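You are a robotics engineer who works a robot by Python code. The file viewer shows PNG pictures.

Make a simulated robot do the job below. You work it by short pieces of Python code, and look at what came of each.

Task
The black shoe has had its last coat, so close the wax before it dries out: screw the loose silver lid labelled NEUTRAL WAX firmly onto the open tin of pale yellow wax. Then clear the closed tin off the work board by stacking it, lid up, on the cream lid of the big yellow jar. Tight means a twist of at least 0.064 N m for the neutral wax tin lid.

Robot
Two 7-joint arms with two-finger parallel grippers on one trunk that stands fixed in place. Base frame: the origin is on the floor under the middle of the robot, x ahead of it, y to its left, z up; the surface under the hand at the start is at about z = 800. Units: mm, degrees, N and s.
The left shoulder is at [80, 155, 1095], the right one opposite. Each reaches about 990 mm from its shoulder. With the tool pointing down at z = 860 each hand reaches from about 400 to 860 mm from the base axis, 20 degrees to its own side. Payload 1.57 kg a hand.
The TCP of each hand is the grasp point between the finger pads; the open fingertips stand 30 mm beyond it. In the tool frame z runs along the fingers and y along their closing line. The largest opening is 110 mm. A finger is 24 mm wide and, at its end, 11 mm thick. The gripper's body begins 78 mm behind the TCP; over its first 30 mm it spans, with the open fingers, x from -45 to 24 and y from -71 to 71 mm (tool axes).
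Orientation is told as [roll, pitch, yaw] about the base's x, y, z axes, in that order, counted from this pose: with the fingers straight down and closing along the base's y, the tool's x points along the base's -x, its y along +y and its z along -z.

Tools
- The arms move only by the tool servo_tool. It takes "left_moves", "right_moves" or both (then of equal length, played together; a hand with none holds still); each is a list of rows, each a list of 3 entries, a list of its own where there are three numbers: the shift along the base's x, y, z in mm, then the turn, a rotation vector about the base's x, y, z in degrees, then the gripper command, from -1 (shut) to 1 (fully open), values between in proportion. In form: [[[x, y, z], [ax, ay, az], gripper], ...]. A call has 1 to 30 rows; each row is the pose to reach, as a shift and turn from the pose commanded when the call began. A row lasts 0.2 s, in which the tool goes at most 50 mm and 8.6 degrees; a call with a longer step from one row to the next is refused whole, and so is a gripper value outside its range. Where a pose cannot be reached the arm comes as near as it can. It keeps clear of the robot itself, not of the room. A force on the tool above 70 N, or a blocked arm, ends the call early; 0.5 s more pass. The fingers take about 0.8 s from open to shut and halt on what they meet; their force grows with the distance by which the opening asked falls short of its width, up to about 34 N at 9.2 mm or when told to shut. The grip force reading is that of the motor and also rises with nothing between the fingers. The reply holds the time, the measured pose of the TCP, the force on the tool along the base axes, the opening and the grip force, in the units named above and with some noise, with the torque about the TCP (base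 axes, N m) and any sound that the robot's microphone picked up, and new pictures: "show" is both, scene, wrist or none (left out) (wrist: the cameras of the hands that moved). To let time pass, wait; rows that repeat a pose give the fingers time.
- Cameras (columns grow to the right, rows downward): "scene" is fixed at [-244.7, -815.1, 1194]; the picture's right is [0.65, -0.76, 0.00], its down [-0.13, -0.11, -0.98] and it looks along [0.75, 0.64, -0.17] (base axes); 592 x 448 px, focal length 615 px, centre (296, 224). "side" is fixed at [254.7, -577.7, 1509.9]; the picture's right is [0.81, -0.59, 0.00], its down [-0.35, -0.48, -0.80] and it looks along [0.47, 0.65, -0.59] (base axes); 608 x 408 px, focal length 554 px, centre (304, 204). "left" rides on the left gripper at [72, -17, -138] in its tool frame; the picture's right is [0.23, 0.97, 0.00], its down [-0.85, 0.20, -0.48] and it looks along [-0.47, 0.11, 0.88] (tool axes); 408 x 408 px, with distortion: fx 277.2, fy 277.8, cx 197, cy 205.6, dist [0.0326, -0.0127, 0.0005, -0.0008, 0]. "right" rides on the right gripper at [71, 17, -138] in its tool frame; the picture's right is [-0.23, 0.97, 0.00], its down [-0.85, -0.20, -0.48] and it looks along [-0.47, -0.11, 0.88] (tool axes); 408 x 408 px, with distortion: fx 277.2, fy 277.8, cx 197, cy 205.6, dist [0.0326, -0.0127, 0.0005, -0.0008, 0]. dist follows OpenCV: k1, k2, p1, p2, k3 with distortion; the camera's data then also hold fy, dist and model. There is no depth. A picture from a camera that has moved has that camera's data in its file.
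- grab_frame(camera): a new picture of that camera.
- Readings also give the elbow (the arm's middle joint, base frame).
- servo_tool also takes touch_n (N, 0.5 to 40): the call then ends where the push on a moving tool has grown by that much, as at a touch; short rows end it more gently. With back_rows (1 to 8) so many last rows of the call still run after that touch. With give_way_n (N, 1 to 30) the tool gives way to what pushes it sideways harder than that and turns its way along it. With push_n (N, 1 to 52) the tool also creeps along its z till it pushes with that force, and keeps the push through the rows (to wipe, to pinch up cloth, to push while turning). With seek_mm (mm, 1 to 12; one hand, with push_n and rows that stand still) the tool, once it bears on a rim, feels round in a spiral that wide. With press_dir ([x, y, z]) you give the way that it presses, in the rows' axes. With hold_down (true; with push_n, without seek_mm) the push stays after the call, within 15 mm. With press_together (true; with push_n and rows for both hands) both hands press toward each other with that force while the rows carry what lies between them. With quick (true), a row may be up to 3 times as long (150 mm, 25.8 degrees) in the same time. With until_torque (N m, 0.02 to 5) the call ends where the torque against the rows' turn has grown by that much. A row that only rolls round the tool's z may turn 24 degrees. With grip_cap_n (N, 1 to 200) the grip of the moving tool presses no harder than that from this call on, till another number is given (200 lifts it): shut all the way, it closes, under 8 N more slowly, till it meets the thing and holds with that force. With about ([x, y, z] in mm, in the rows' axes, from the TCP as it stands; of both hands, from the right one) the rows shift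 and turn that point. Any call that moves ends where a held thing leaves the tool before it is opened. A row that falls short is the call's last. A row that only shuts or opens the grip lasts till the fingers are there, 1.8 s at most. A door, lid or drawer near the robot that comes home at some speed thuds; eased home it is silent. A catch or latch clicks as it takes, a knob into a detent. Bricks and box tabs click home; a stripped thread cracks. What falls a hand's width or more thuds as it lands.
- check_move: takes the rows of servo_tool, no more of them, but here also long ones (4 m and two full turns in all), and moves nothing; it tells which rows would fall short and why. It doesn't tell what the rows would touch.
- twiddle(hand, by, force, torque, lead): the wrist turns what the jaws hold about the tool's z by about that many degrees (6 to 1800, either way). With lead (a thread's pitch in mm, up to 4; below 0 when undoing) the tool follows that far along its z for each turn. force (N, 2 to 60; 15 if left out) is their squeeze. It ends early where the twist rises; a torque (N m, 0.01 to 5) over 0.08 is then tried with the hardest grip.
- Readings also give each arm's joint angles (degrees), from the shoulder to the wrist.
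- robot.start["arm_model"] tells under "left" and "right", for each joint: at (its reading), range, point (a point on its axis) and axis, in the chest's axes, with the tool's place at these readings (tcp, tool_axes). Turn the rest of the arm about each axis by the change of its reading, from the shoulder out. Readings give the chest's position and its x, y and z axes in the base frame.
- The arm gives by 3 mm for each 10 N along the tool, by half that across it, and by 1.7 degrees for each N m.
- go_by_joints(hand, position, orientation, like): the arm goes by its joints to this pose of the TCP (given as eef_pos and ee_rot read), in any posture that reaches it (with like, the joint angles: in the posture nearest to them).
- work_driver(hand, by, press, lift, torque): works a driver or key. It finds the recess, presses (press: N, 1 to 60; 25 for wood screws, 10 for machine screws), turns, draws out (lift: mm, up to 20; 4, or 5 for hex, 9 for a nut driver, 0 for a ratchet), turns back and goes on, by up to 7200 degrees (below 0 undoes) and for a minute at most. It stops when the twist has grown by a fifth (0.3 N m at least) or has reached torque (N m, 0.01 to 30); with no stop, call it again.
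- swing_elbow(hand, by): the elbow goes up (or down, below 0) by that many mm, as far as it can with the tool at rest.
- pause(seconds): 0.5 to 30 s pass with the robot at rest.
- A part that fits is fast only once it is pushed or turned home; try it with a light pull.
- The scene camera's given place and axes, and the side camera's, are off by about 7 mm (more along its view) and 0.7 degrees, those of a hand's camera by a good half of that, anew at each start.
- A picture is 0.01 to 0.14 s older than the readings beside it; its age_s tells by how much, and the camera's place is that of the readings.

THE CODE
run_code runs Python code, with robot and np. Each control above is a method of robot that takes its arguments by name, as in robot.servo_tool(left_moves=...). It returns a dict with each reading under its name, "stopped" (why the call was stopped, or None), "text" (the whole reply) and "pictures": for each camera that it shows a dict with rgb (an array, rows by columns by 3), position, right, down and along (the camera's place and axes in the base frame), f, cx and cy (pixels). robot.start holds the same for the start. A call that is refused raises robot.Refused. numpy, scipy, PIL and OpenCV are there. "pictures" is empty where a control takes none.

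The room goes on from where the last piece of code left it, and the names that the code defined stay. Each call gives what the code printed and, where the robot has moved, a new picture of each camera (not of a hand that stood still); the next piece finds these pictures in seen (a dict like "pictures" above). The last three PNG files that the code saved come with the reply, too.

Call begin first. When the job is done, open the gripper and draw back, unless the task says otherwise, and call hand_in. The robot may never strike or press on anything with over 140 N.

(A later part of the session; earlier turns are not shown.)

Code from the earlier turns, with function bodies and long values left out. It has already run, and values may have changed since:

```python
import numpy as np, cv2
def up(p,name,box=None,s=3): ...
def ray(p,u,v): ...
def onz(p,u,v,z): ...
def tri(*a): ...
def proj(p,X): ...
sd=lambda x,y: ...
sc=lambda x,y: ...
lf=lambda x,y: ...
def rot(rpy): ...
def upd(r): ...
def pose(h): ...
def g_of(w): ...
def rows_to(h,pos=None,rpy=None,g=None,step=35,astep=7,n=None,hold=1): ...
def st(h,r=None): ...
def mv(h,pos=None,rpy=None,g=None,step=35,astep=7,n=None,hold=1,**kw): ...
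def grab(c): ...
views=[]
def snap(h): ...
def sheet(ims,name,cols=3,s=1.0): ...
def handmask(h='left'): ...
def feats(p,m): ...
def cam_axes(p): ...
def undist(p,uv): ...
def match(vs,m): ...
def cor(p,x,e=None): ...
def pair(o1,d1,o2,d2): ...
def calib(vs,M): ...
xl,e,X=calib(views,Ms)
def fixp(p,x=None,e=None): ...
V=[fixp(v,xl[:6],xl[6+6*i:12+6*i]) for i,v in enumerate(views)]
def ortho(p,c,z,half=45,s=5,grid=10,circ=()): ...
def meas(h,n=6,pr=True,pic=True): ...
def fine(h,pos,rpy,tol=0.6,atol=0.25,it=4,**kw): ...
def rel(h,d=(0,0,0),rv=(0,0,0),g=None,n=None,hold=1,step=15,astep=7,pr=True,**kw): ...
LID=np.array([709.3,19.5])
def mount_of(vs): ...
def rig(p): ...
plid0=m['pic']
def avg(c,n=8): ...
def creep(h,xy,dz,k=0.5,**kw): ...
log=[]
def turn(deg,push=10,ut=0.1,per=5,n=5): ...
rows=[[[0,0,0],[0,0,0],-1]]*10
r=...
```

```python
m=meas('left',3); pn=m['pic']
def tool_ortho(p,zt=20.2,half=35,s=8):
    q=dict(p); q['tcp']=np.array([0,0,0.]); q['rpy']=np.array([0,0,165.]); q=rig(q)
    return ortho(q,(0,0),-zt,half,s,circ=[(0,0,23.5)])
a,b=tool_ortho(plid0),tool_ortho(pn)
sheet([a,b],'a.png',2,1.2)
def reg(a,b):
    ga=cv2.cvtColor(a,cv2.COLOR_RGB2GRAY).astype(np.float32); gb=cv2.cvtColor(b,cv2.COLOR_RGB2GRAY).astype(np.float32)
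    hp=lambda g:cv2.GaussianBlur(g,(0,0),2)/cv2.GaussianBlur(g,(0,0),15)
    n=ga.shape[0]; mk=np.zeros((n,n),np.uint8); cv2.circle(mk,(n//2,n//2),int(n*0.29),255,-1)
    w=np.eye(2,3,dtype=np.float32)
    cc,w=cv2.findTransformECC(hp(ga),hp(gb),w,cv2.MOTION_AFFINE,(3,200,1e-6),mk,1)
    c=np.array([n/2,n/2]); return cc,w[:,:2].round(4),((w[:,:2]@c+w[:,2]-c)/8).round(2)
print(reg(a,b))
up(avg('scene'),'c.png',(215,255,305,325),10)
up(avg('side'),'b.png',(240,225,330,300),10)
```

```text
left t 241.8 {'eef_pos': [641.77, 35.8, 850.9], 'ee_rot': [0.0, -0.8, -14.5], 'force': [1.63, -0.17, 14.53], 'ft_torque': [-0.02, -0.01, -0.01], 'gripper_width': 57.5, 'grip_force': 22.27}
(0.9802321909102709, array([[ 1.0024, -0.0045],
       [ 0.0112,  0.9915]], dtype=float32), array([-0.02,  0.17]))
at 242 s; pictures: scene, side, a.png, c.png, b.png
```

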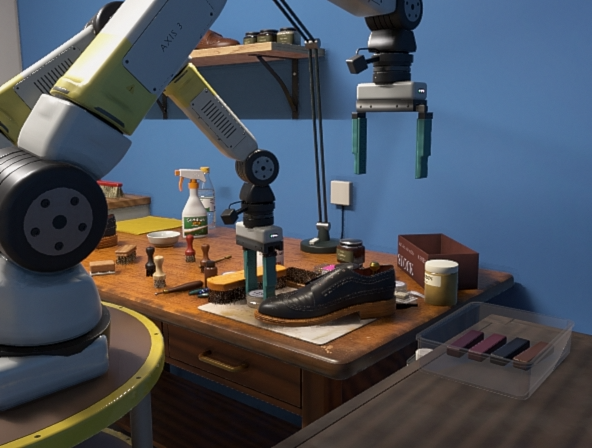

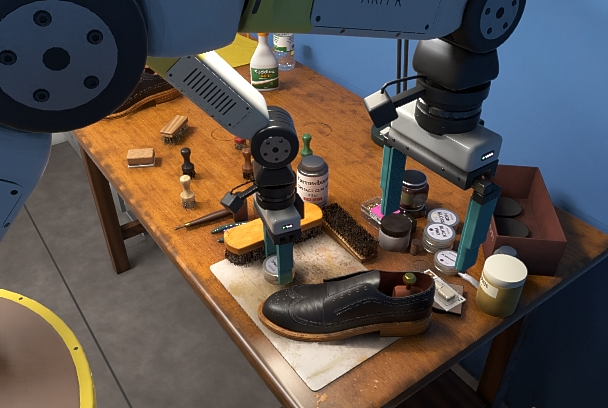

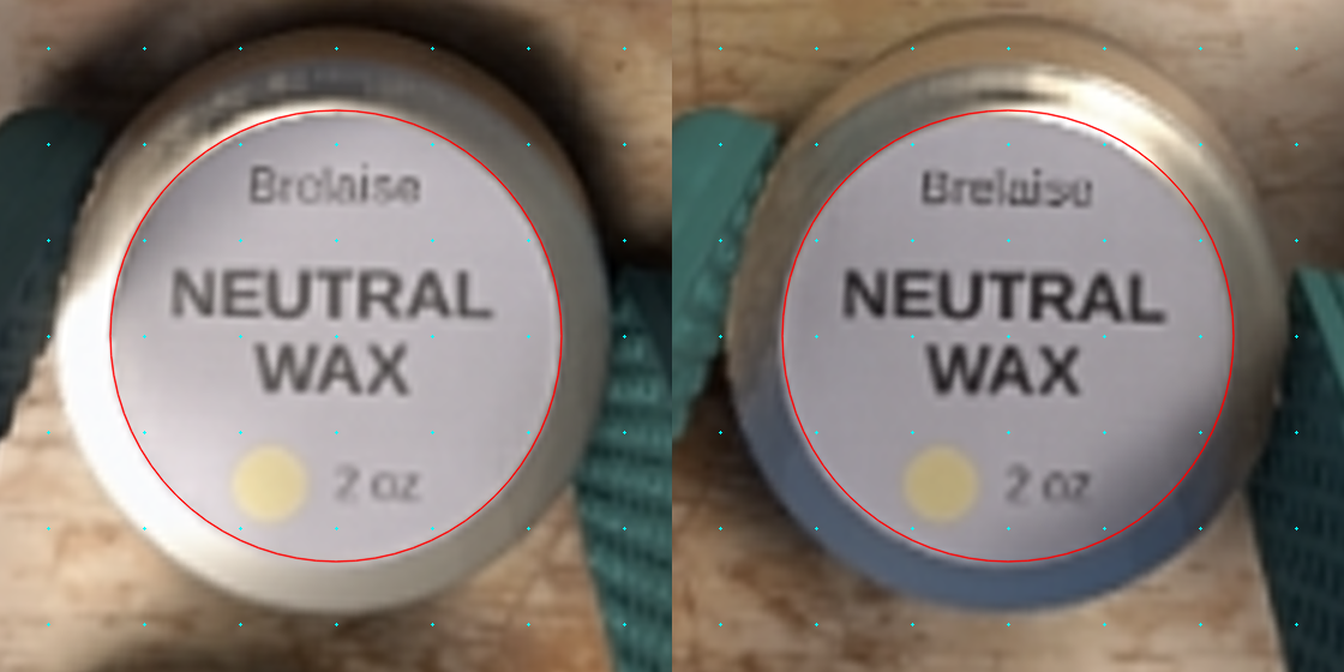

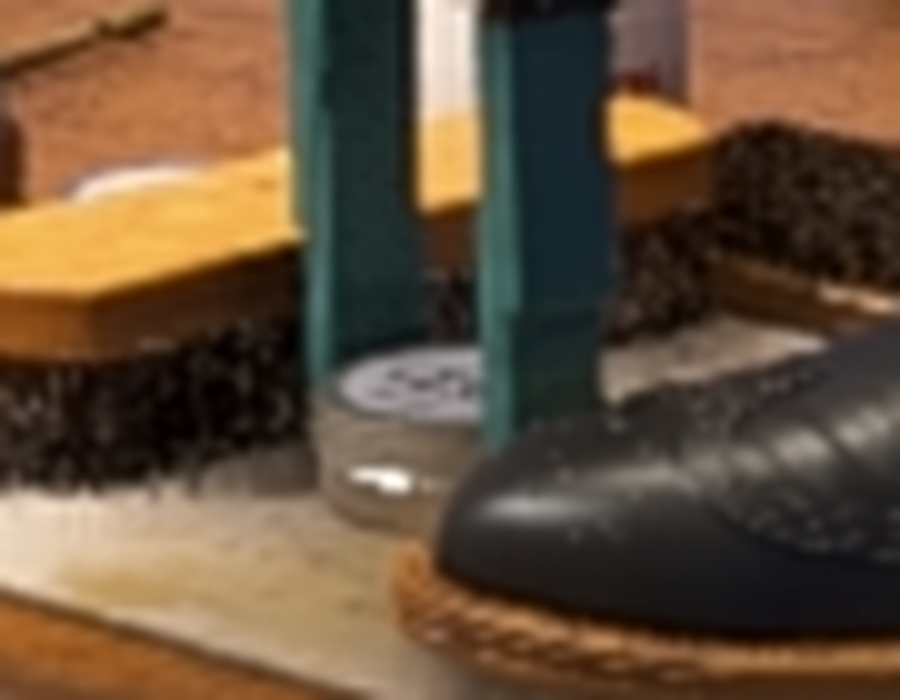

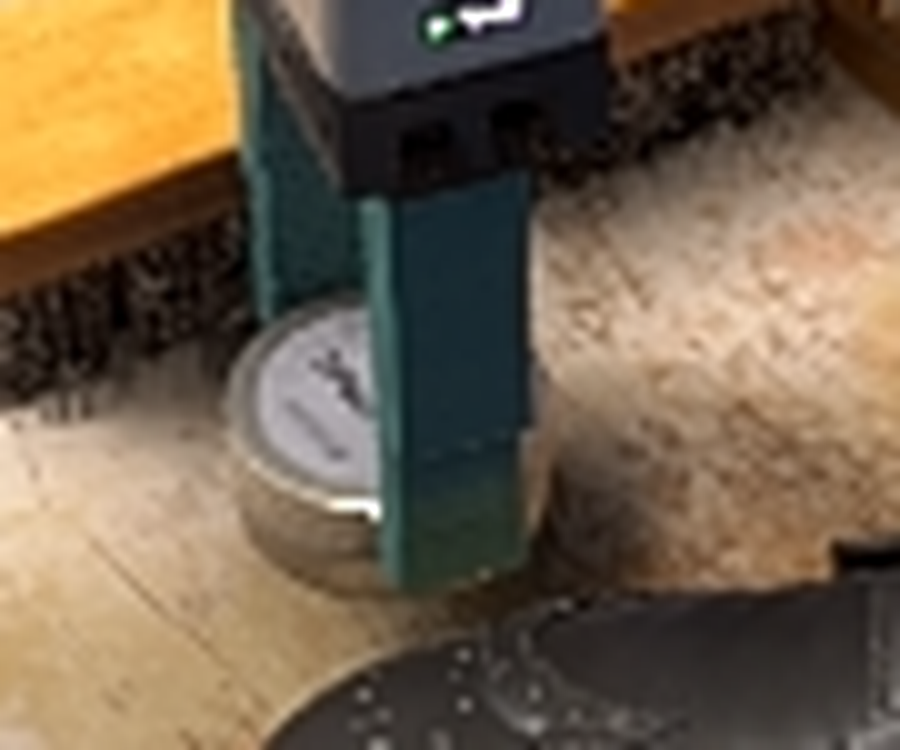

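```python
rows=[[[0,0,0],[0,0,0],-1]]*6
r=upd(robot.servo_tool(left_moves=rows,push_n=22,grip_cap_n=32)); st('left',r)
m=meas('left',4,pic=False)
TZ=[]
for i in range(8):
    rows=[[[0,0,0],[0,0,-0.6*j],-1] for j in range(1,5)]
    r=upd(robot.servo_tool(left_moves=rows,push_n=22,until_torque=0.16)); st('left',r)
    TZ.append(r['left_ft_torque'][2])
    if r['stopped'] or (len(TZ)>=2 and np.mean(TZ[-2:])>0.15): break
print(TZ, np.mean(TZ)); print(r['text'])
```

```text
left pos [642.1, 35.9, 850.8] rot [0.0, -0.5, -14.4] F [-3.1, 1.3, 21.1] T [0.04, 0.07, 0.01] w 57.8 gf 33.6 q [-8.1, 49.2, 5.4, 92.1, -19.6, 41.8, 12.1] stop None
left t 245.2 {'eef_pos': [642.1, 35.8, 850.8], 'ee_rot': [-0.05, -0.65, -14.43], 'force': [-0.08, 0.05, 21.35], 'ft_torque': [0.035, 0.03, 0.005], 'gripper_width': 57.8, 'grip_force': 33.38}
left pos [642.2, 35.5, 850.8] rot [0.1, -0.5, -16.6] F [-1.0, 0.8, 20.8] T [-0.11, -0.02, 0.12] w 57.8 gf 33.4 q [-8.0, 49.2, 5.6, 92.2, -20.3, 41.7, 10.6] stop None
left pos [642.2, 35.4, 850.8] rot [0.2, -0.7, -19.1] F [-0.2, 2.2, 21.8] T [-0.13, 0.01, 0.11] w 57.8 gf 33.2 q [-7.6, 49.1, 6.2, 92.4, -21.0, 41.6, 8.7] stop None
left pos [642.1, 35.6, 850.8] rot [0.0, -0.8, -21.6] F [0.5, 0.5, 20.4] T [0.04, 0.07, 0.17] w 57.8 gf 33.8 q [-7.0, 49.1, 7.0, 92.5, -21.5, 41.5, 6.5] stop None
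left pos [642.4, 35.5, 850.7] rot [0.0, -0.8, -23.6] F [0.6, 0.8, 23.3] T [0.02, 0.03, 0.21] w 57.8 gf 33.2 q [-6.7, 49.2, 7.4, 92.4, -22.0, 41.7, 4.8] stop None
[0.12, 0.11, 0.17, 0.21] 0.1525
t: 250.4
left_eef_pos: [642.4, 35.5, 850.7]
left_ee_rot: [0.0, -0.8, -23.6]
left_force: [0.6, 0.8, 23.3]
left_ft_torque: [0.02, 0.03, 0.21]
left_gripper_width: 57.8
left_grip_force: 33.2
left_joint angles: [-6.7, 49.2, 7.4, 92.4, -22.0, 41.7, 4.8]
left_elbow: [400.5, 150.7, 1324.6]
right_eef_pos: [658.5, -258.4, 1119.7]
right_ee_rot: [0.1, 0.1, -0.1]
right_force: [-0.7, -0.6, -0.8]
right_ft_torque: [0.0, -0.01, 0.02]
right_gripper_width: 110.0
right_grip_force: 0.1
right_joint angles: [5.4, 30.2, -0.8, 72.1, -8.9, 76.9, -4.0]
right_elbow: [306.4, -225.2, 1404.0]
left joints allow a turn about the tool's z of: [200.0, -230.0]
chest position: [82.0, -1.4, 1094.2]
chest axes: [[1.0, 0.0, -0.0028], [0.0, 1.0, 0.0005], [0.0028, -0.0005, 1.0]]
at 250 s; pictures: scene, left, side
```

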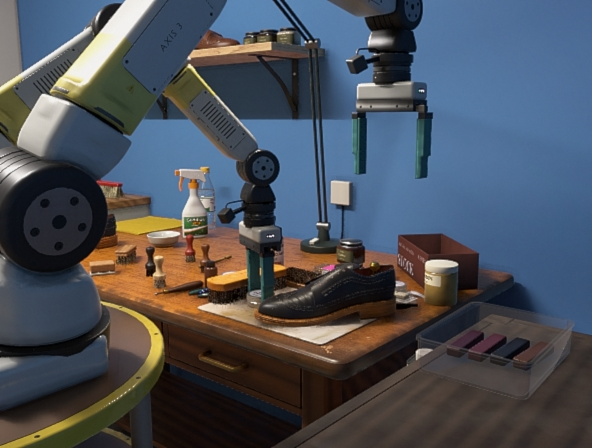

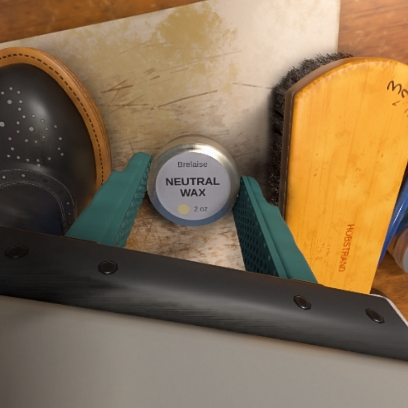

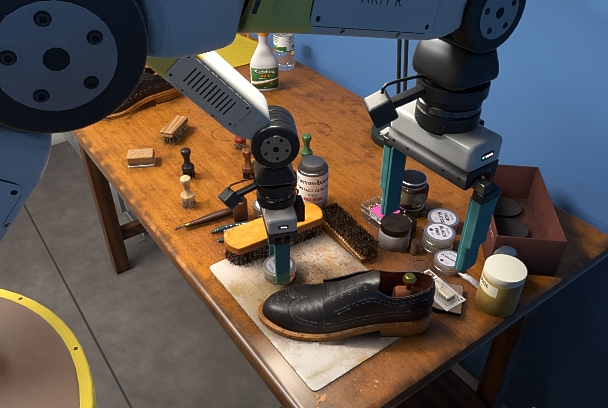

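```python
rel('left',(0,0,6),step=1,hold=2)
m=meas('left',3,pic=False)
rel('left',(0,0,8),step=2,hold=2)
up(avg('scene'),'b.png',(215,255,305,325),10)
m=meas('left',3,pic=False)
r=robot.pause(seconds=4); print(r['left_mean force'], [l for l in r['text'].split('\n') if 'sound' in l])
```

```text
left pos [642.3, 35.8, 850.9] rot [-0.1, -0.7, -24.1] F [1.5, -1.4, 8.4] T [-0.07, -0.06, 0.01] w 57.8 gf 33.7 q [-6.5, 49.0, 7.6, 92.6, -22.0, 41.7, 4.3] stop None
left t 253.6 {'eef_pos': [642.17, 35.9, 850.9], 'ee_rot': [-0.1, -0.7, -24.1], 'force': [1.33, -1.13, 7.5], 'ft_torque': [-0.053, -0.06, 0.007], 'gripper_width': 57.8, 'grip_force': 33.23}
left pos [639.5, 37.5, 854.1] rot [-0.1, -0.4, -24.1] F [0.0, 0.0, -0.3] T [0.01, -0.01, 0.01] w 57.8 gf 32.8 q [-6.5, 48.5, 7.7, 92.9, -21.9, 42.3, 4.2] stop None
left t 256.4 {'eef_pos': [639.6, 37.4, 854.03], 'ee_rot': [-0.1, -0.4, -24.1], 'force': [0.27, 0.1, -0.83], 'ft_torque': [0.007, 0.0, -0.007], 'gripper_width': 57.8, 'grip_force': 33.4}
[-0.06, 0.0, -0.53] []
at 260 s; pictures: scene, left, side, b.png
```

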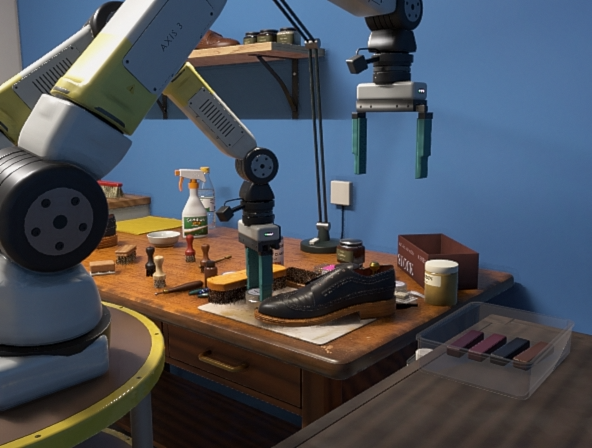

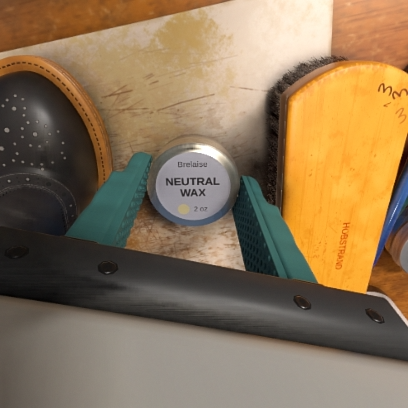

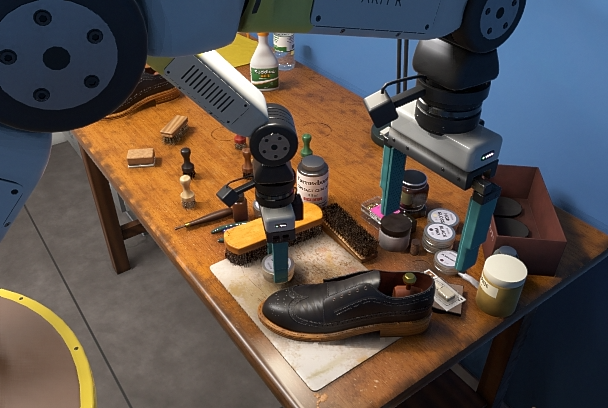

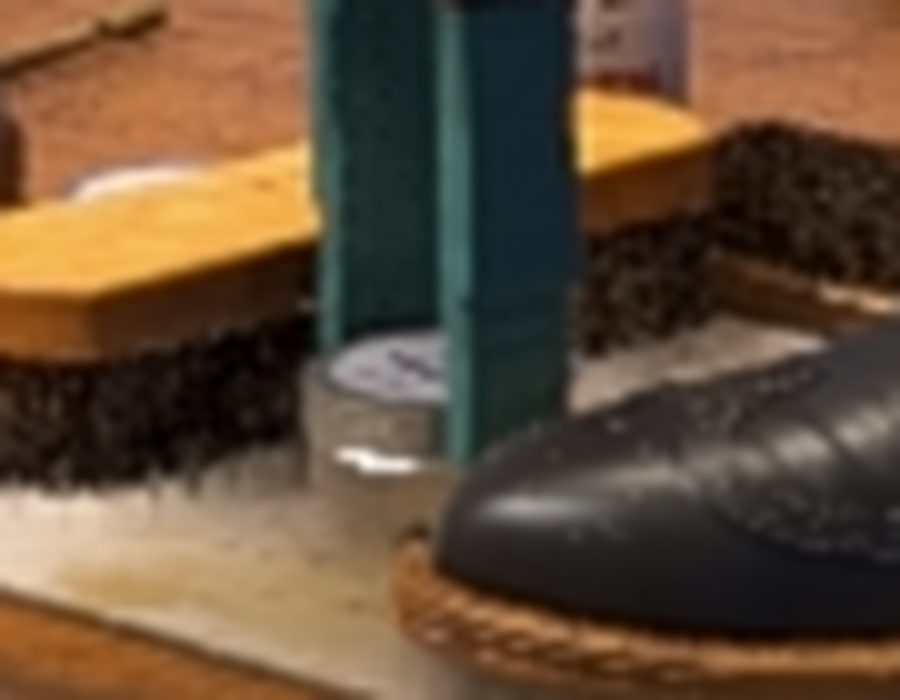

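```python
rel('left',(0,0,22),step=5,hold=2)
m=meas('left',2)
up(avg('scene',12),'b.png',(215,255,305,325),10)
up(avg('side',12),'c.png',(240,215,330,295),10)
def chk(h,pos,rpy):
    rows=rows_to(h,pos,rpy,n=10,hold=0)
    r=robot.check_move(**{h+'_moves':rows}); return r['text']
for pitch in [0,-15,-25,-30,-35,-45]:
    print(pitch,chk('right',[908-14*np.sin(np.radians(-pitch)),-230,925],[0,pitch,0]))
```

```text
left pos [642.1, 36.2, 875.5] rot [-0.1, -0.4, -24.2] F [0.3, -0.3, 0.1] T [0.0, 0.0, 0.01] w 57.8 gf 33.6 q [-6.5, 46.5, 8.2, 92.6, -21.3, 44.6, 3.7] stop None
left t 263.0 {'eef_pos': [642.1, 36.3, 875.55], 'ee_rot': [-0.1, -0.4, -24.1], 'force': [0.15, -0.2, -0.5], 'ft_torque': [0.0, -0.03, 0.01], 'gripper_width': 57.8, 'grip_force': 33.5}
0 right hand would fall short: row 6, 7, 8, 9, 10 (row 6: the arm is stretched; short by 4.0 mm and 0.0 degrees; no clear posture reaches the last pose from here)
-15 right hand would fall short: row 9, 10 (row 9: the arm is stretched; short by 13.0 mm and 1.0 degrees; no clear posture reaches the last pose from here; it does with the tool turned by [0.0, -30.0, 0.0] degrees about the base axes)
-25 every row is in reach
-30 every row is in reach
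-35 every row is in reach
-45 every row is in reach
at 263 s; pictures: scene, left, side, b.png, c.png
```

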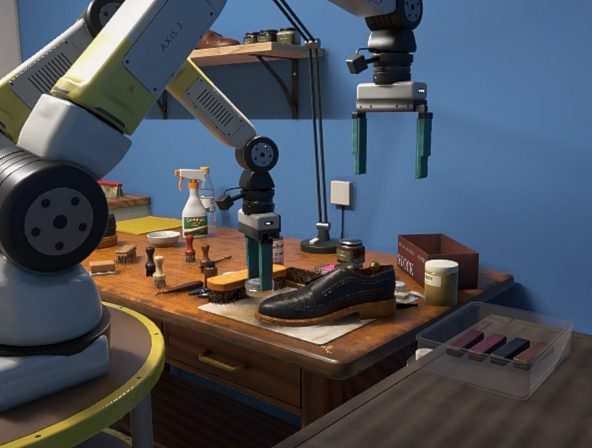

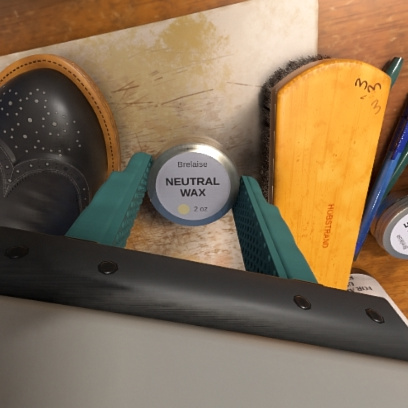

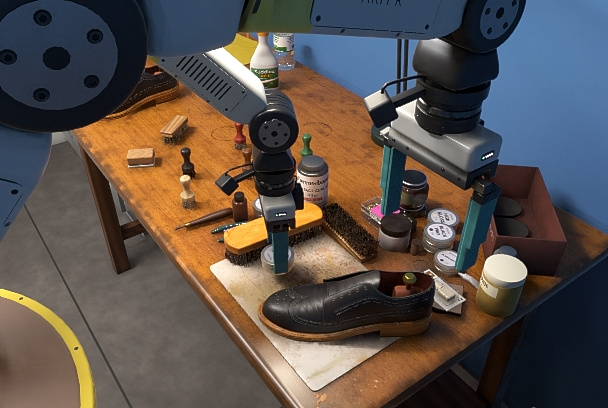

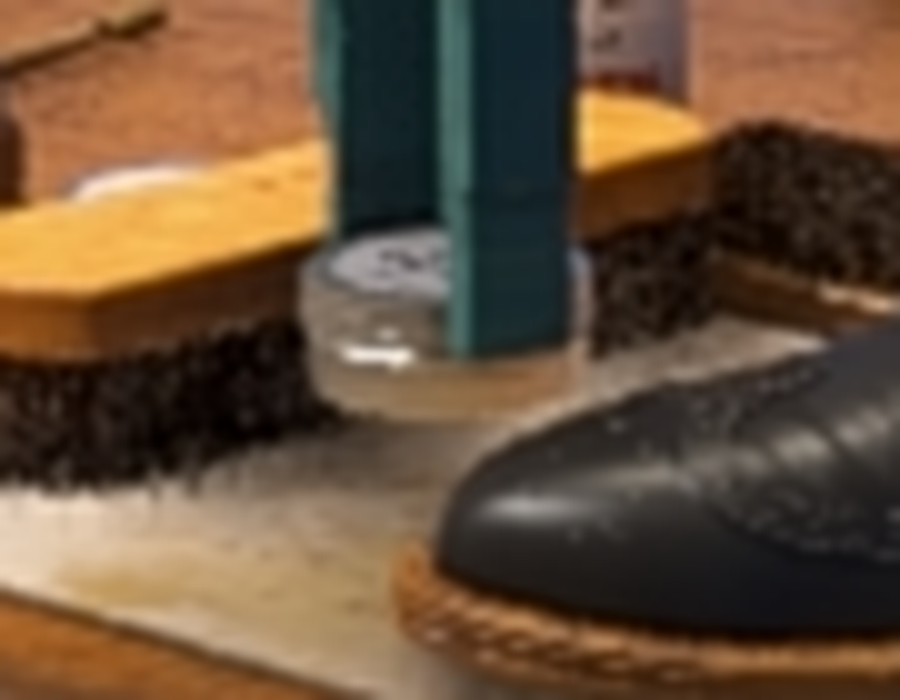

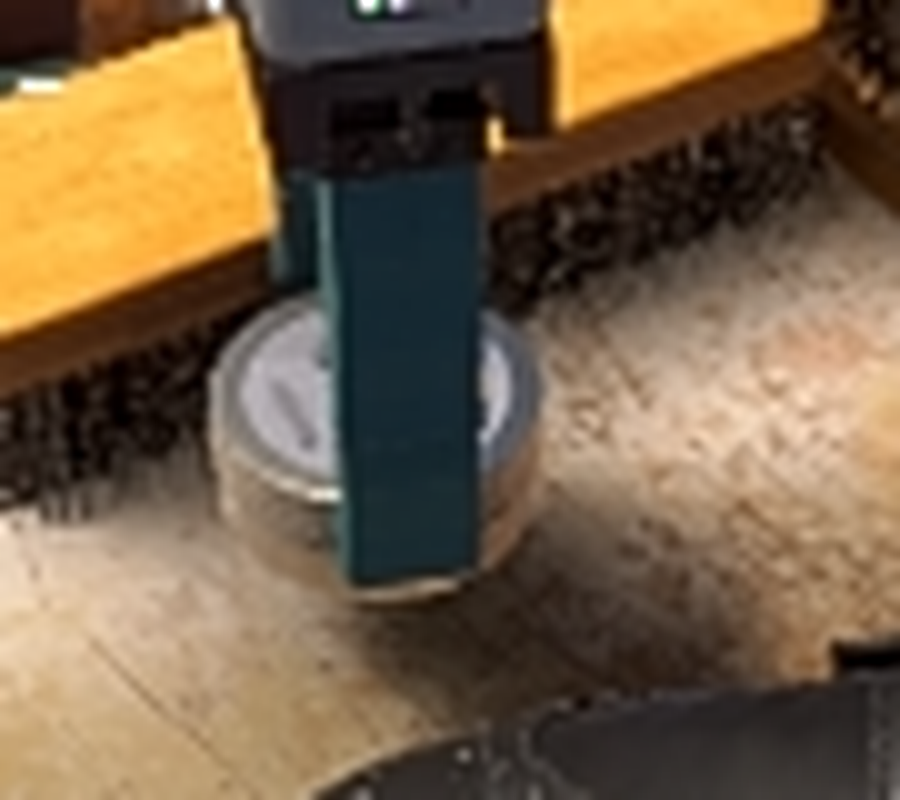

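```python
mv('left',[690,20,876],[0,-0.3,-24],step=10,hold=2)
rel('left',(0,0,-17),step=3,hold=2,touch_n=3)
rel('left',(0,0,-14),step=0.8,hold=2,touch_n=2.5)
m=meas('left',3)
rel('left',g=g_of(70),n=1,hold=4)
m=meas('left',2); C=[m['pic']]
rel('left',(0,0,30),step=6,hold=2); C.append(meas('left',2)['pic'])
for pos,yaw in [([690,20,920],-24),([690,20,920],40),([690,20,920],110),([650,20,920],110),([700,40,940],165)]:
    mv('left',pos,[0,0,yaw],step=15,hold=3); C.append(meas('left',2)['pic'])
sheet([c['rgb'][:300] for c in C[1:]],'a.png',3,1.3)
up(avg('side',10),'c.png',(240,180,360,295),8)
```

```text
left pos [687.9, 20.3, 876.0] rot [-0.1, -0.4, -24.2] F [0.1, -0.1, 0.2] T [-0.02, 0.0, 0.02] w 57.8 gf 33.5 q [-7.4, 52.6, 8.8, 79.8, -20.4, 51.2, 1.9] stop None
left pos [688.5, 20.3, 858.6] rot [-0.1, -0.4, -24.1] F [-0.4, -0.1, -0.5] T [-0.01, 0.0, -0.01] w 57.8 gf 33.5 q [-7.4, 54.1, 8.4, 79.8, -20.6, 49.6, 2.1] stop None
left pos [689.0, 21.3, 849.1] rot [-0.1, -0.4, -24.1] F [-0.1, 0.4, 0.3] T [0.0, -0.05, -0.03] w 57.8 gf 33.1 q [-7.3, 54.8, 8.1, 79.9, -20.8, 48.7, 2.2] stop stopped in row 15 (left hand): the force on the tool changed by as much as was asked; the commanded pose now lies on the row's line, as far along as the tool got
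left t 271.6 {'eef_pos': [689.0, 21.27, 849.1], 'ee_rot': [-0.1, -0.4, -24.1], 'force': [0.33, 0.1, 0.27], 'ft_torque': [0.007, -0.013, -0.007], 'gripper_width': 57.8, 'grip_force': 33.7}
left pos [688.7, 20.9, 849.3] rot [-0.1, -0.4, -24.1] F [-0.7, -0.9, -0.3] T [0.0, -0.02, 0.03] w 69.5 gf 0.1 q [-7.4, 54.8, 8.1, 79.9, -20.8, 48.8, 2.2] stop None
left t 274.1 {'eef_pos': [688.6, 20.9, 849.3], 'ee_rot': [-0.1, -0.4, -24.1], 'force': [-0.3, 0.2, 0.75], 'ft_torque': [0.02, 0.015, 0.01], 'gripper_width': 69.5, 'grip_force': 0.05}
left pos [687.8, 21.5, 881.4] rot [-0.1, -0.4, -24.2] F [-0.7, 0.5, 0.3] T [-0.03, 0.0, -0.02] w 69.5 gf 0.1 q [-7.5, 52.1, 8.6, 80.0, -20.1, 51.5, 1.7] stop None
left t 276.6 {'eef_pos': [687.8, 21.6, 881.25], 'ee_rot': [-0.1, -0.4, -24.1], 'force': [0.1, 0.0, -0.2], 'ft_torque': [0.005, 0.0, 0.015], 'gripper_width': 69.5, 'grip_force': 0.1}
left pos [691.2, 19.1, 918.9] rot [0.2, 0.3, -24.1] F [-0.3, -0.1, 0.3] T [0.0, -0.02, -0.01] w 69.5 gf 0.0 q [-8.1, 49.9, 9.1, 77.3, -19.2, 56.8, 1.1] stop None
left t 278.9 {'eef_pos': [691.15, 19.1, 918.7], 'ee_rot': [0.2, 0.3, -24.1], 'force': [-0.05, -0.35, -0.25], 'ft_torque': [0.01, 0.005, -0.02], 'gripper_width': 69.5, 'grip_force': 0.1}
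left pos [689.3, 19.5, 921.2] rot [0.0, -0.2, 40.2] F [0.1, -0.5, 0.0] T [0.02, 0.01, 0.01] w 69.5 gf 0.0 q [-17.3, 49.3, -6.4, 78.0, -5.1, 54.9, 56.3] stop None
left t 282.6 {'eef_pos': [689.25, 19.3, 921.2], 'ee_rot': [-0.1, -0.2, 40.1], 'force': [-0.25, -0.1, 0.1], 'ft_torque': [-0.005, 0.005, -0.005], 'gripper_width': 69.5, 'grip_force': 0.1}
left pos [691.9, 18.9, 919.5] rot [0.3, -0.1, 109.7] F [0.1, 0.1, 0.3] T [-0.02, 0.04, 0.01] w 69.5 gf 0.0 q [-26.7, 51.7, -23.1, 77.3, 11.0, 55.8, 114.9] stop None
left t 286.3 {'eef_pos': [691.9, 18.9, 919.6], 'ee_rot': [0.3, -0.1, 109.7], 'force': [-0.35, 0.75, -0.05], 'ft_torque': [0.02, 0.005, -0.005], 'gripper_width': 69.5, 'grip_force': 0.1}
left pos [648.9, 19.9, 918.3] rot [-0.3, 0.3, 110.2] F [0.2, 0.0, 0.0] T [0.0, 0.01, 0.01] w 69.5 gf 0.0 q [-30.0, 46.2, -23.9, 89.3, 10.8, 49.0, 115.6] stop None
left t 288.6 {'eef_pos': [649.0, 19.8, 918.2], 'ee_rot': [-0.3, 0.3, 110.2], 'force': [-0.25, -0.5, -0.35], 'ft_torque': [-0.025, 0.0, 0.015], 'gripper_width': 69.5, 'grip_force': 0.1}
left pos [700.9, 42.9, 940.5] rot [0.1, -0.4, 165.0] F [0.1, -0.2, -0.5] T [0.02, 0.02, -0.01] w 69.5 gf 0.0 q [-31.2, 53.4, -35.7, 74.8, 21.7, 61.0, 161.4] stop None
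left t 291.9 {'eef_pos': [700.8, 42.9, 940.5], 'ee_rot': [0.1, -0.4, 164.9], 'force': [-0.25, 0.05, 0.35], 'ft_torque': [0.015, 0.02, -0.01], 'gripper_width': 69.5, 'grip_force': 0.05}
at 292 s; pictures: scene, left, side, a.png, c.png
```

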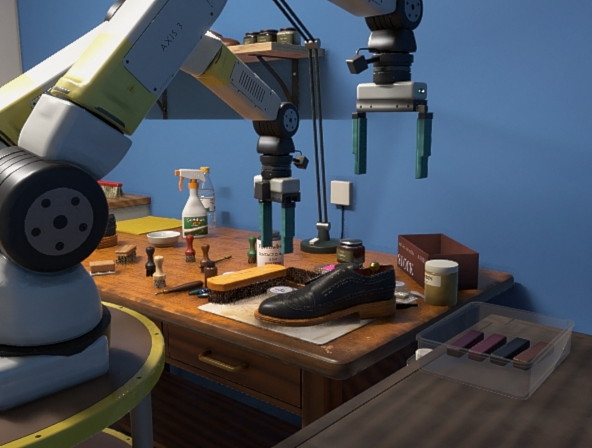

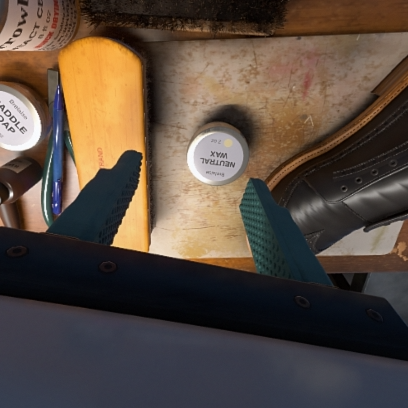

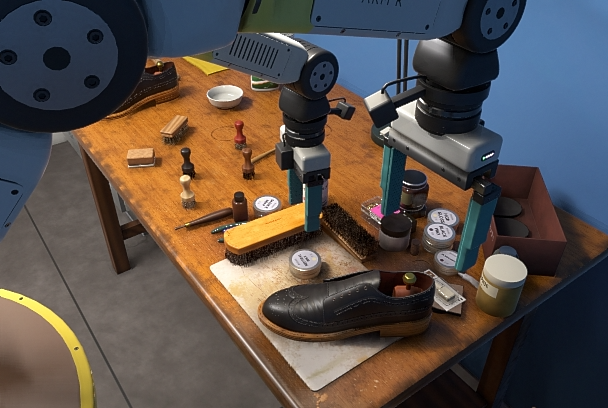

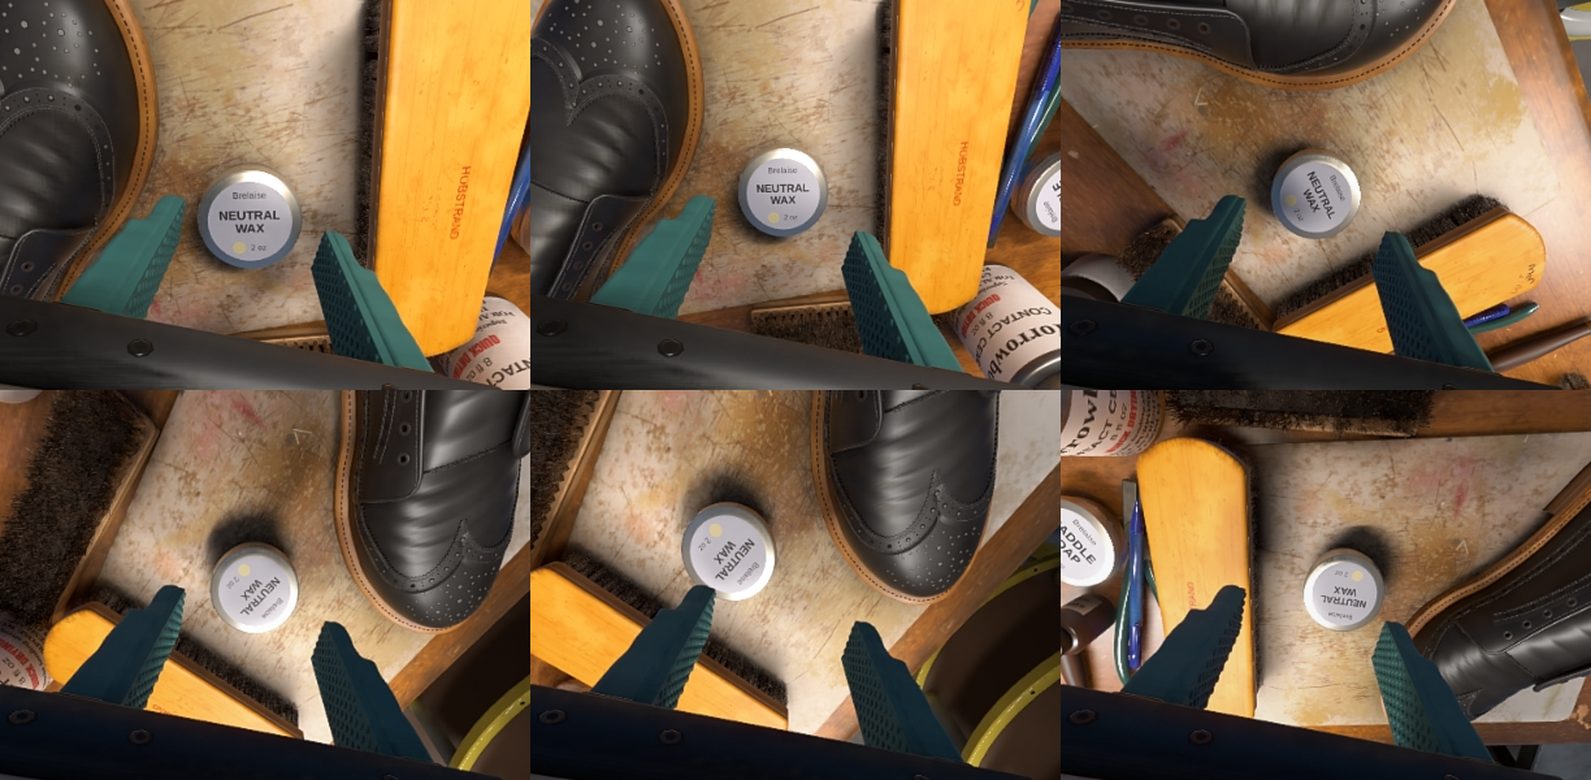

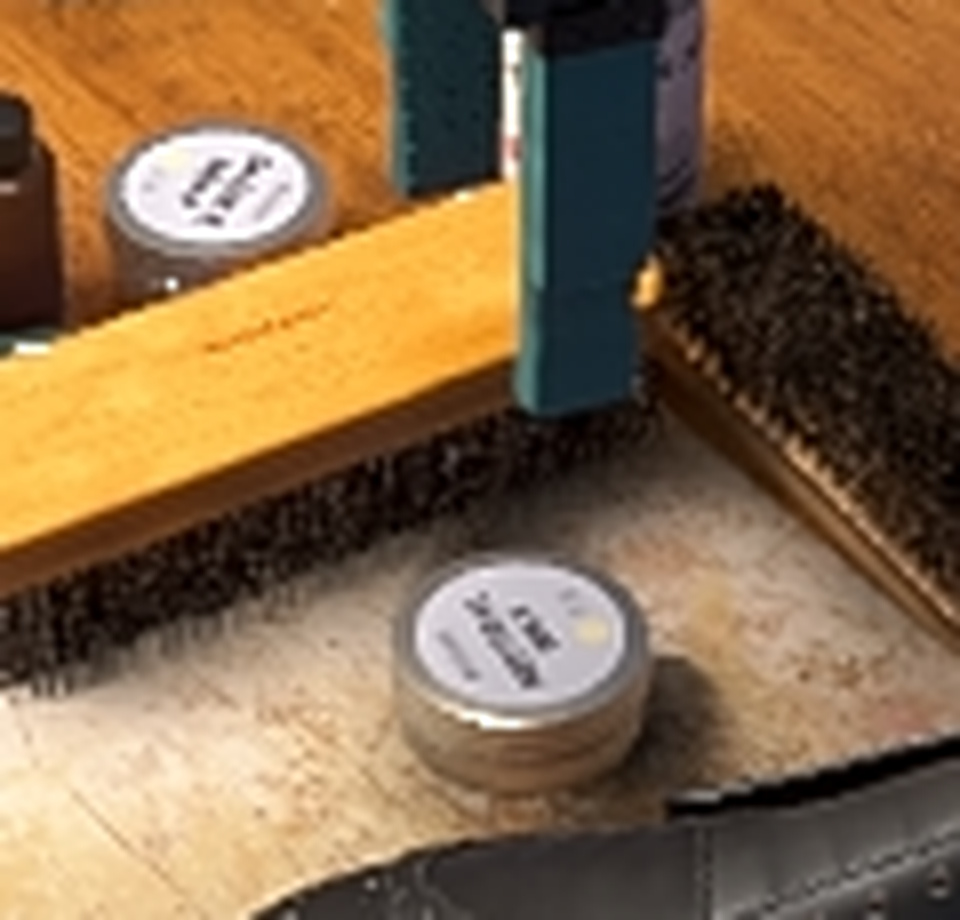

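```python
mk=handmask().copy()
cv2.fillPoly(mk,[np.array([[30,240],[95,160],[125,145],[148,150],[140,200],[120,260]]),np.array([[235,175],[265,175],[300,215],[345,300],[250,290],[236,210]])],0)
allv=views+C[1:]
M2=match(C[1:],mk)
x2,e2,X2=calib(C[1:],[(i,j,a[:400],b[:400]) for i,j,a,b in M2])
def plane(X):
    k=np.ones(len(X),bool)
    for it in range(6):
        c=X[k].mean(0); A=np.c_[X[:,0]-c[0],X[:,1]-c[1],np.ones(len(X))]
        w=np.linalg.lstsq(A[k],X[k,2],rcond=None)[0]; r=X[:,2]-A@w; k=abs(r)<max(0.25,2*np.std(r[k]))
    return 'n %d c %s z %.2f tilt deg %s rms %.2f'%(k.sum(),c[:2].round(1),w[2],np.degrees(w[:2]).round(2),np.std(r[k]))
g=abs(e2)<0.4
d=np.linalg.norm(X2[:,:2]-[689,21],axis=1)
zb=np.median(X2[g&(d>35)&(d<60),2])
print('lid',plane(X2[g&(d<23)&(X2[:,2]>zb+15)]))
print('board',plane(X2[g&(d>35)&(d<90)&(abs(X2[:,2]-zb)<3)]))
# earlier data: loose lid, saddle soap, table
Mall=match(views,handmask()); E=[];XX=[]
for i,j,a,b in Mall:
    o1,A1=cor(views[i],xl,xl[6+6*i:12+6*i]);o2,A2=cor(views[j],xl,xl[6+6*j:12+6*j])
    if np.linalg.norm(o1-o2)<60: continue
    e_,X_,nn=pair(o1,a@A1.T,o2,b@A2.T); k=(abs(e_)<0.5)&(nn>0.15); XX.append(X_[k])
XX=np.concatenate(XX)
d=np.linalg.norm(XX[:,:2]-LID,axis=1)
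print('loose lid',plane(XX[(d<23)&(XX[:,2]>812)])); print('board',plane(XX[(d>35)&(d<90)&(abs(XX[:,2]-806)<3)]))
ss=onz(V[12],201,223,825); print(ss); d=np.linalg.norm(XX[:,:2]-ss[:2],axis=1)
print('soap',plane(XX[(d<23)&(XX[:,2]>812)&(XX[:,2]<840)])); print('table',plane(XX[(XX[:,1]>150)&(abs(XX[:,2]-801)<3)]))
sheet([ortho(V[i],ss[:2],824,45,5) for i in (9,12)],'a.png',2,1.3)
```

```text
n 4458 med 0.08585669287144371 x [ 2.44  1.7   1.45  0.13  0.2  -0.18] sd [0.44 1.5  2.64 0.06 0.16 0.28]
lid n 526 c [686.   20.1] z 837.92 tilt deg [-0.03  0.01] rms 0.26
board n 2325 c [679.3   7.1] z 813.02 tilt deg [-0.02 -0.05] rms 0.23
loose lid n 371 c [710.5  18.9] z 816.47 tilt deg [-0.87  0.06] rms 0.35
board n 8324 c [665.6  13.3] z 805.99 tilt deg [-0.02 -0.01] rms 0.29
[723.53408972 202.37649997 825.        ]
soap n 29 c [730.3 200.1] z 827.07 tilt deg [-2.47 -0.37] rms 0.81
table n 357 c [594.7 220.9] z 801.35 tilt deg [ 0.33 -0.17] rms 0.56
at 292 s; pictures: a.png
```

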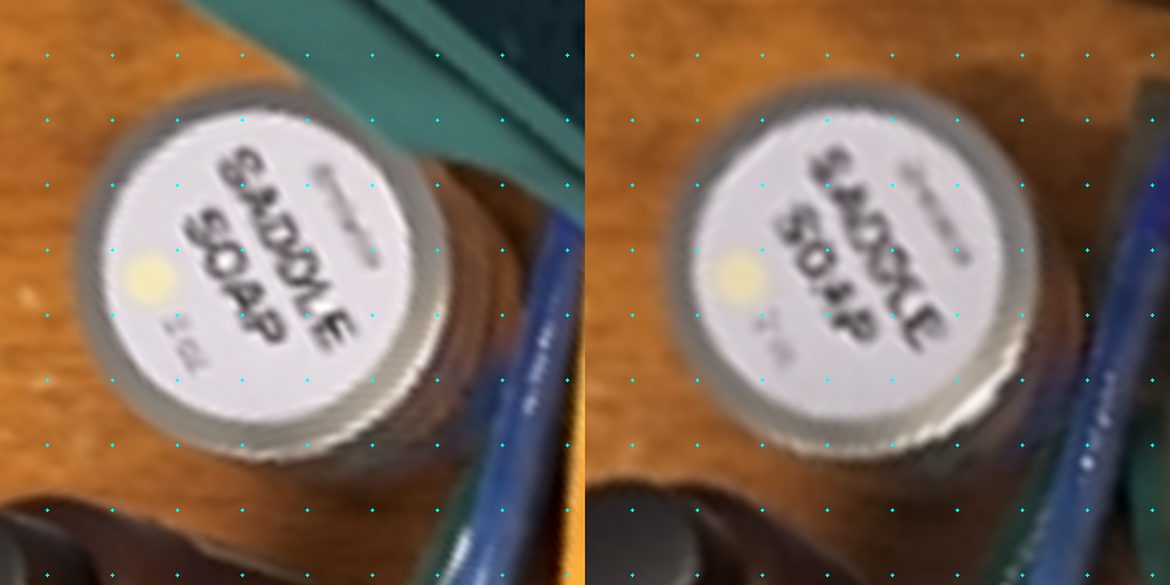

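```python
mv('left',[660,80,1040],[0,0,130],step=25,hold=0)
mv('left',[540,290,1080],[0,0,0],g=1,step=30,hold=2)
J=[]
for pos,rpy in [([800,-230,1060],[0,-30,0]),([860,-230,1000],[0,-30,0]),([860,-180,1000],[0,-30,-15]),([850,-280,1000],[0,-30,15]),([900,-230,970],[0,-35,0])]:
    t=chk('right',pos,rpy)
    if 'every row' not in t: print('skip',pos,t); continue
    mv('right',pos,rpy,step=25,hold=3); J.append(meas('right',2)['pic'])
sheet([c['rgb'][:300] for c in J],'a.png',3,1.3)
```

```text
left pos [660.5, 78.2, 1041.2] rot [-0.2, 0.4, 130.4] F [0.6, 0.3, 0.8] T [0.02, 0.01, 0.0] w 69.5 gf 0.0 q [-30.3, 37.9, -31.5, 82.5, 10.8, 64.5, 130.0] stop None
left pos [539.0, 291.7, 1079.9] rot [-0.1, -0.1, -0.1] F [-0.6, -0.1, -0.3] T [0.01, -0.01, 0.06] w 109.6 gf 0.0 q [3.2, 15.1, -10.9, 101.7, -6.8, 61.3, -10.6] stop None
right pos [800.3, -229.7, 1061.2] rot [0.2, -30.0, -0.2] F [-0.4, -0.7, 0.0] T [0.0, -0.01, -0.02] w 110.0 gf 0.1 q [4.3, 36.1, -0.1, 77.8, -9.4, 35.6, -0.6] stop None
right t 302.1 {'eef_pos': [800.3, -229.7, 1061.2], 'ee_rot': [0.2, -30.0, -0.2], 'force': [0.4, -0.85, 0.9], 'ft_torque': [-0.015, 0.005, 0.01], 'gripper_width': 110.0, 'grip_force': 0.05}
right pos [859.6, -231.1, 998.7] rot [-0.2, -30.0, 0.1] F [0.4, 0.1, -0.7] T [0.0, 0.01, 0.02] w 110.0 gf 0.1 q [4.8, 49.0, -0.2, 64.0, -9.4, 36.3, -1.2] stop None
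right t 304.6 {'eef_pos': [859.6, -231.15, 998.75], 'ee_rot': [-0.2, -30.0, 0.1], 'force': [-0.2, -0.6, -0.3], 'ft_torque': [0.01, 0.025, -0.005], 'gripper_width': 110.0, 'grip_force': 0.05}
right pos [860.4, -179.8, 999.8] rot [-0.4, -30.2, -14.6] F [1.1, 0.2, 0.6] T [0.0, 0.0, 0.0] w 110.0 gf 0.1 q [-8.8, 50.5, -13.2, 64.3, -11.5, 37.1, 22.8] stop None
right t 306.9 {'eef_pos': [858.6, -179.45, 1001.1], 'ee_rot': [-0.4, -30.2, -14.5], 'force': [0.25, -0.4, 0.15], 'ft_torque': [-0.005, 0.025, 0.01], 'gripper_width': 110.0, 'grip_force': 0.1}
right pos [850.4, -278.6, 999.5] rot [0.6, -29.7, 14.5] F [0.1, -0.1, -0.6] T [0.0, -0.03, 0.02] w 110.0 gf 0.1 q [17.9, 50.4, 12.8, 60.0, -6.3, 42.2, -25.6] stop None
right t 310.3 {'eef_pos': [850.5, -278.8, 999.55], 'ee_rot': [0.6, -29.7, 14.5], 'force': [-0.35, 0.1, 0.0], 'ft_torque': [0.0, -0.025, -0.015], 'gripper_width': 110.0, 'grip_force': 0.05}
right pos [901.6, -230.0, 972.6] rot [-0.2, -35.0, 0.3] F [1.0, -0.2, 0.2] T [0.02, -0.01, 0.0] w 110.0 gf 0.1 q [5.3, 55.4, 0.0, 57.7, -8.6, 31.2, -2.6] stop None
right t 313.6 {'eef_pos': [901.6, -229.9, 972.6], 'ee_rot': [-0.2, -35.0, 0.3], 'force': [-0.15, 0.2, -0.05], 'ft_torque': [0.005, 0.0, -0.02], 'gripper_width': 110.0, 'grip_force': 0.1}
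at 314 s; pictures: scene, right, left, side, a.png
```

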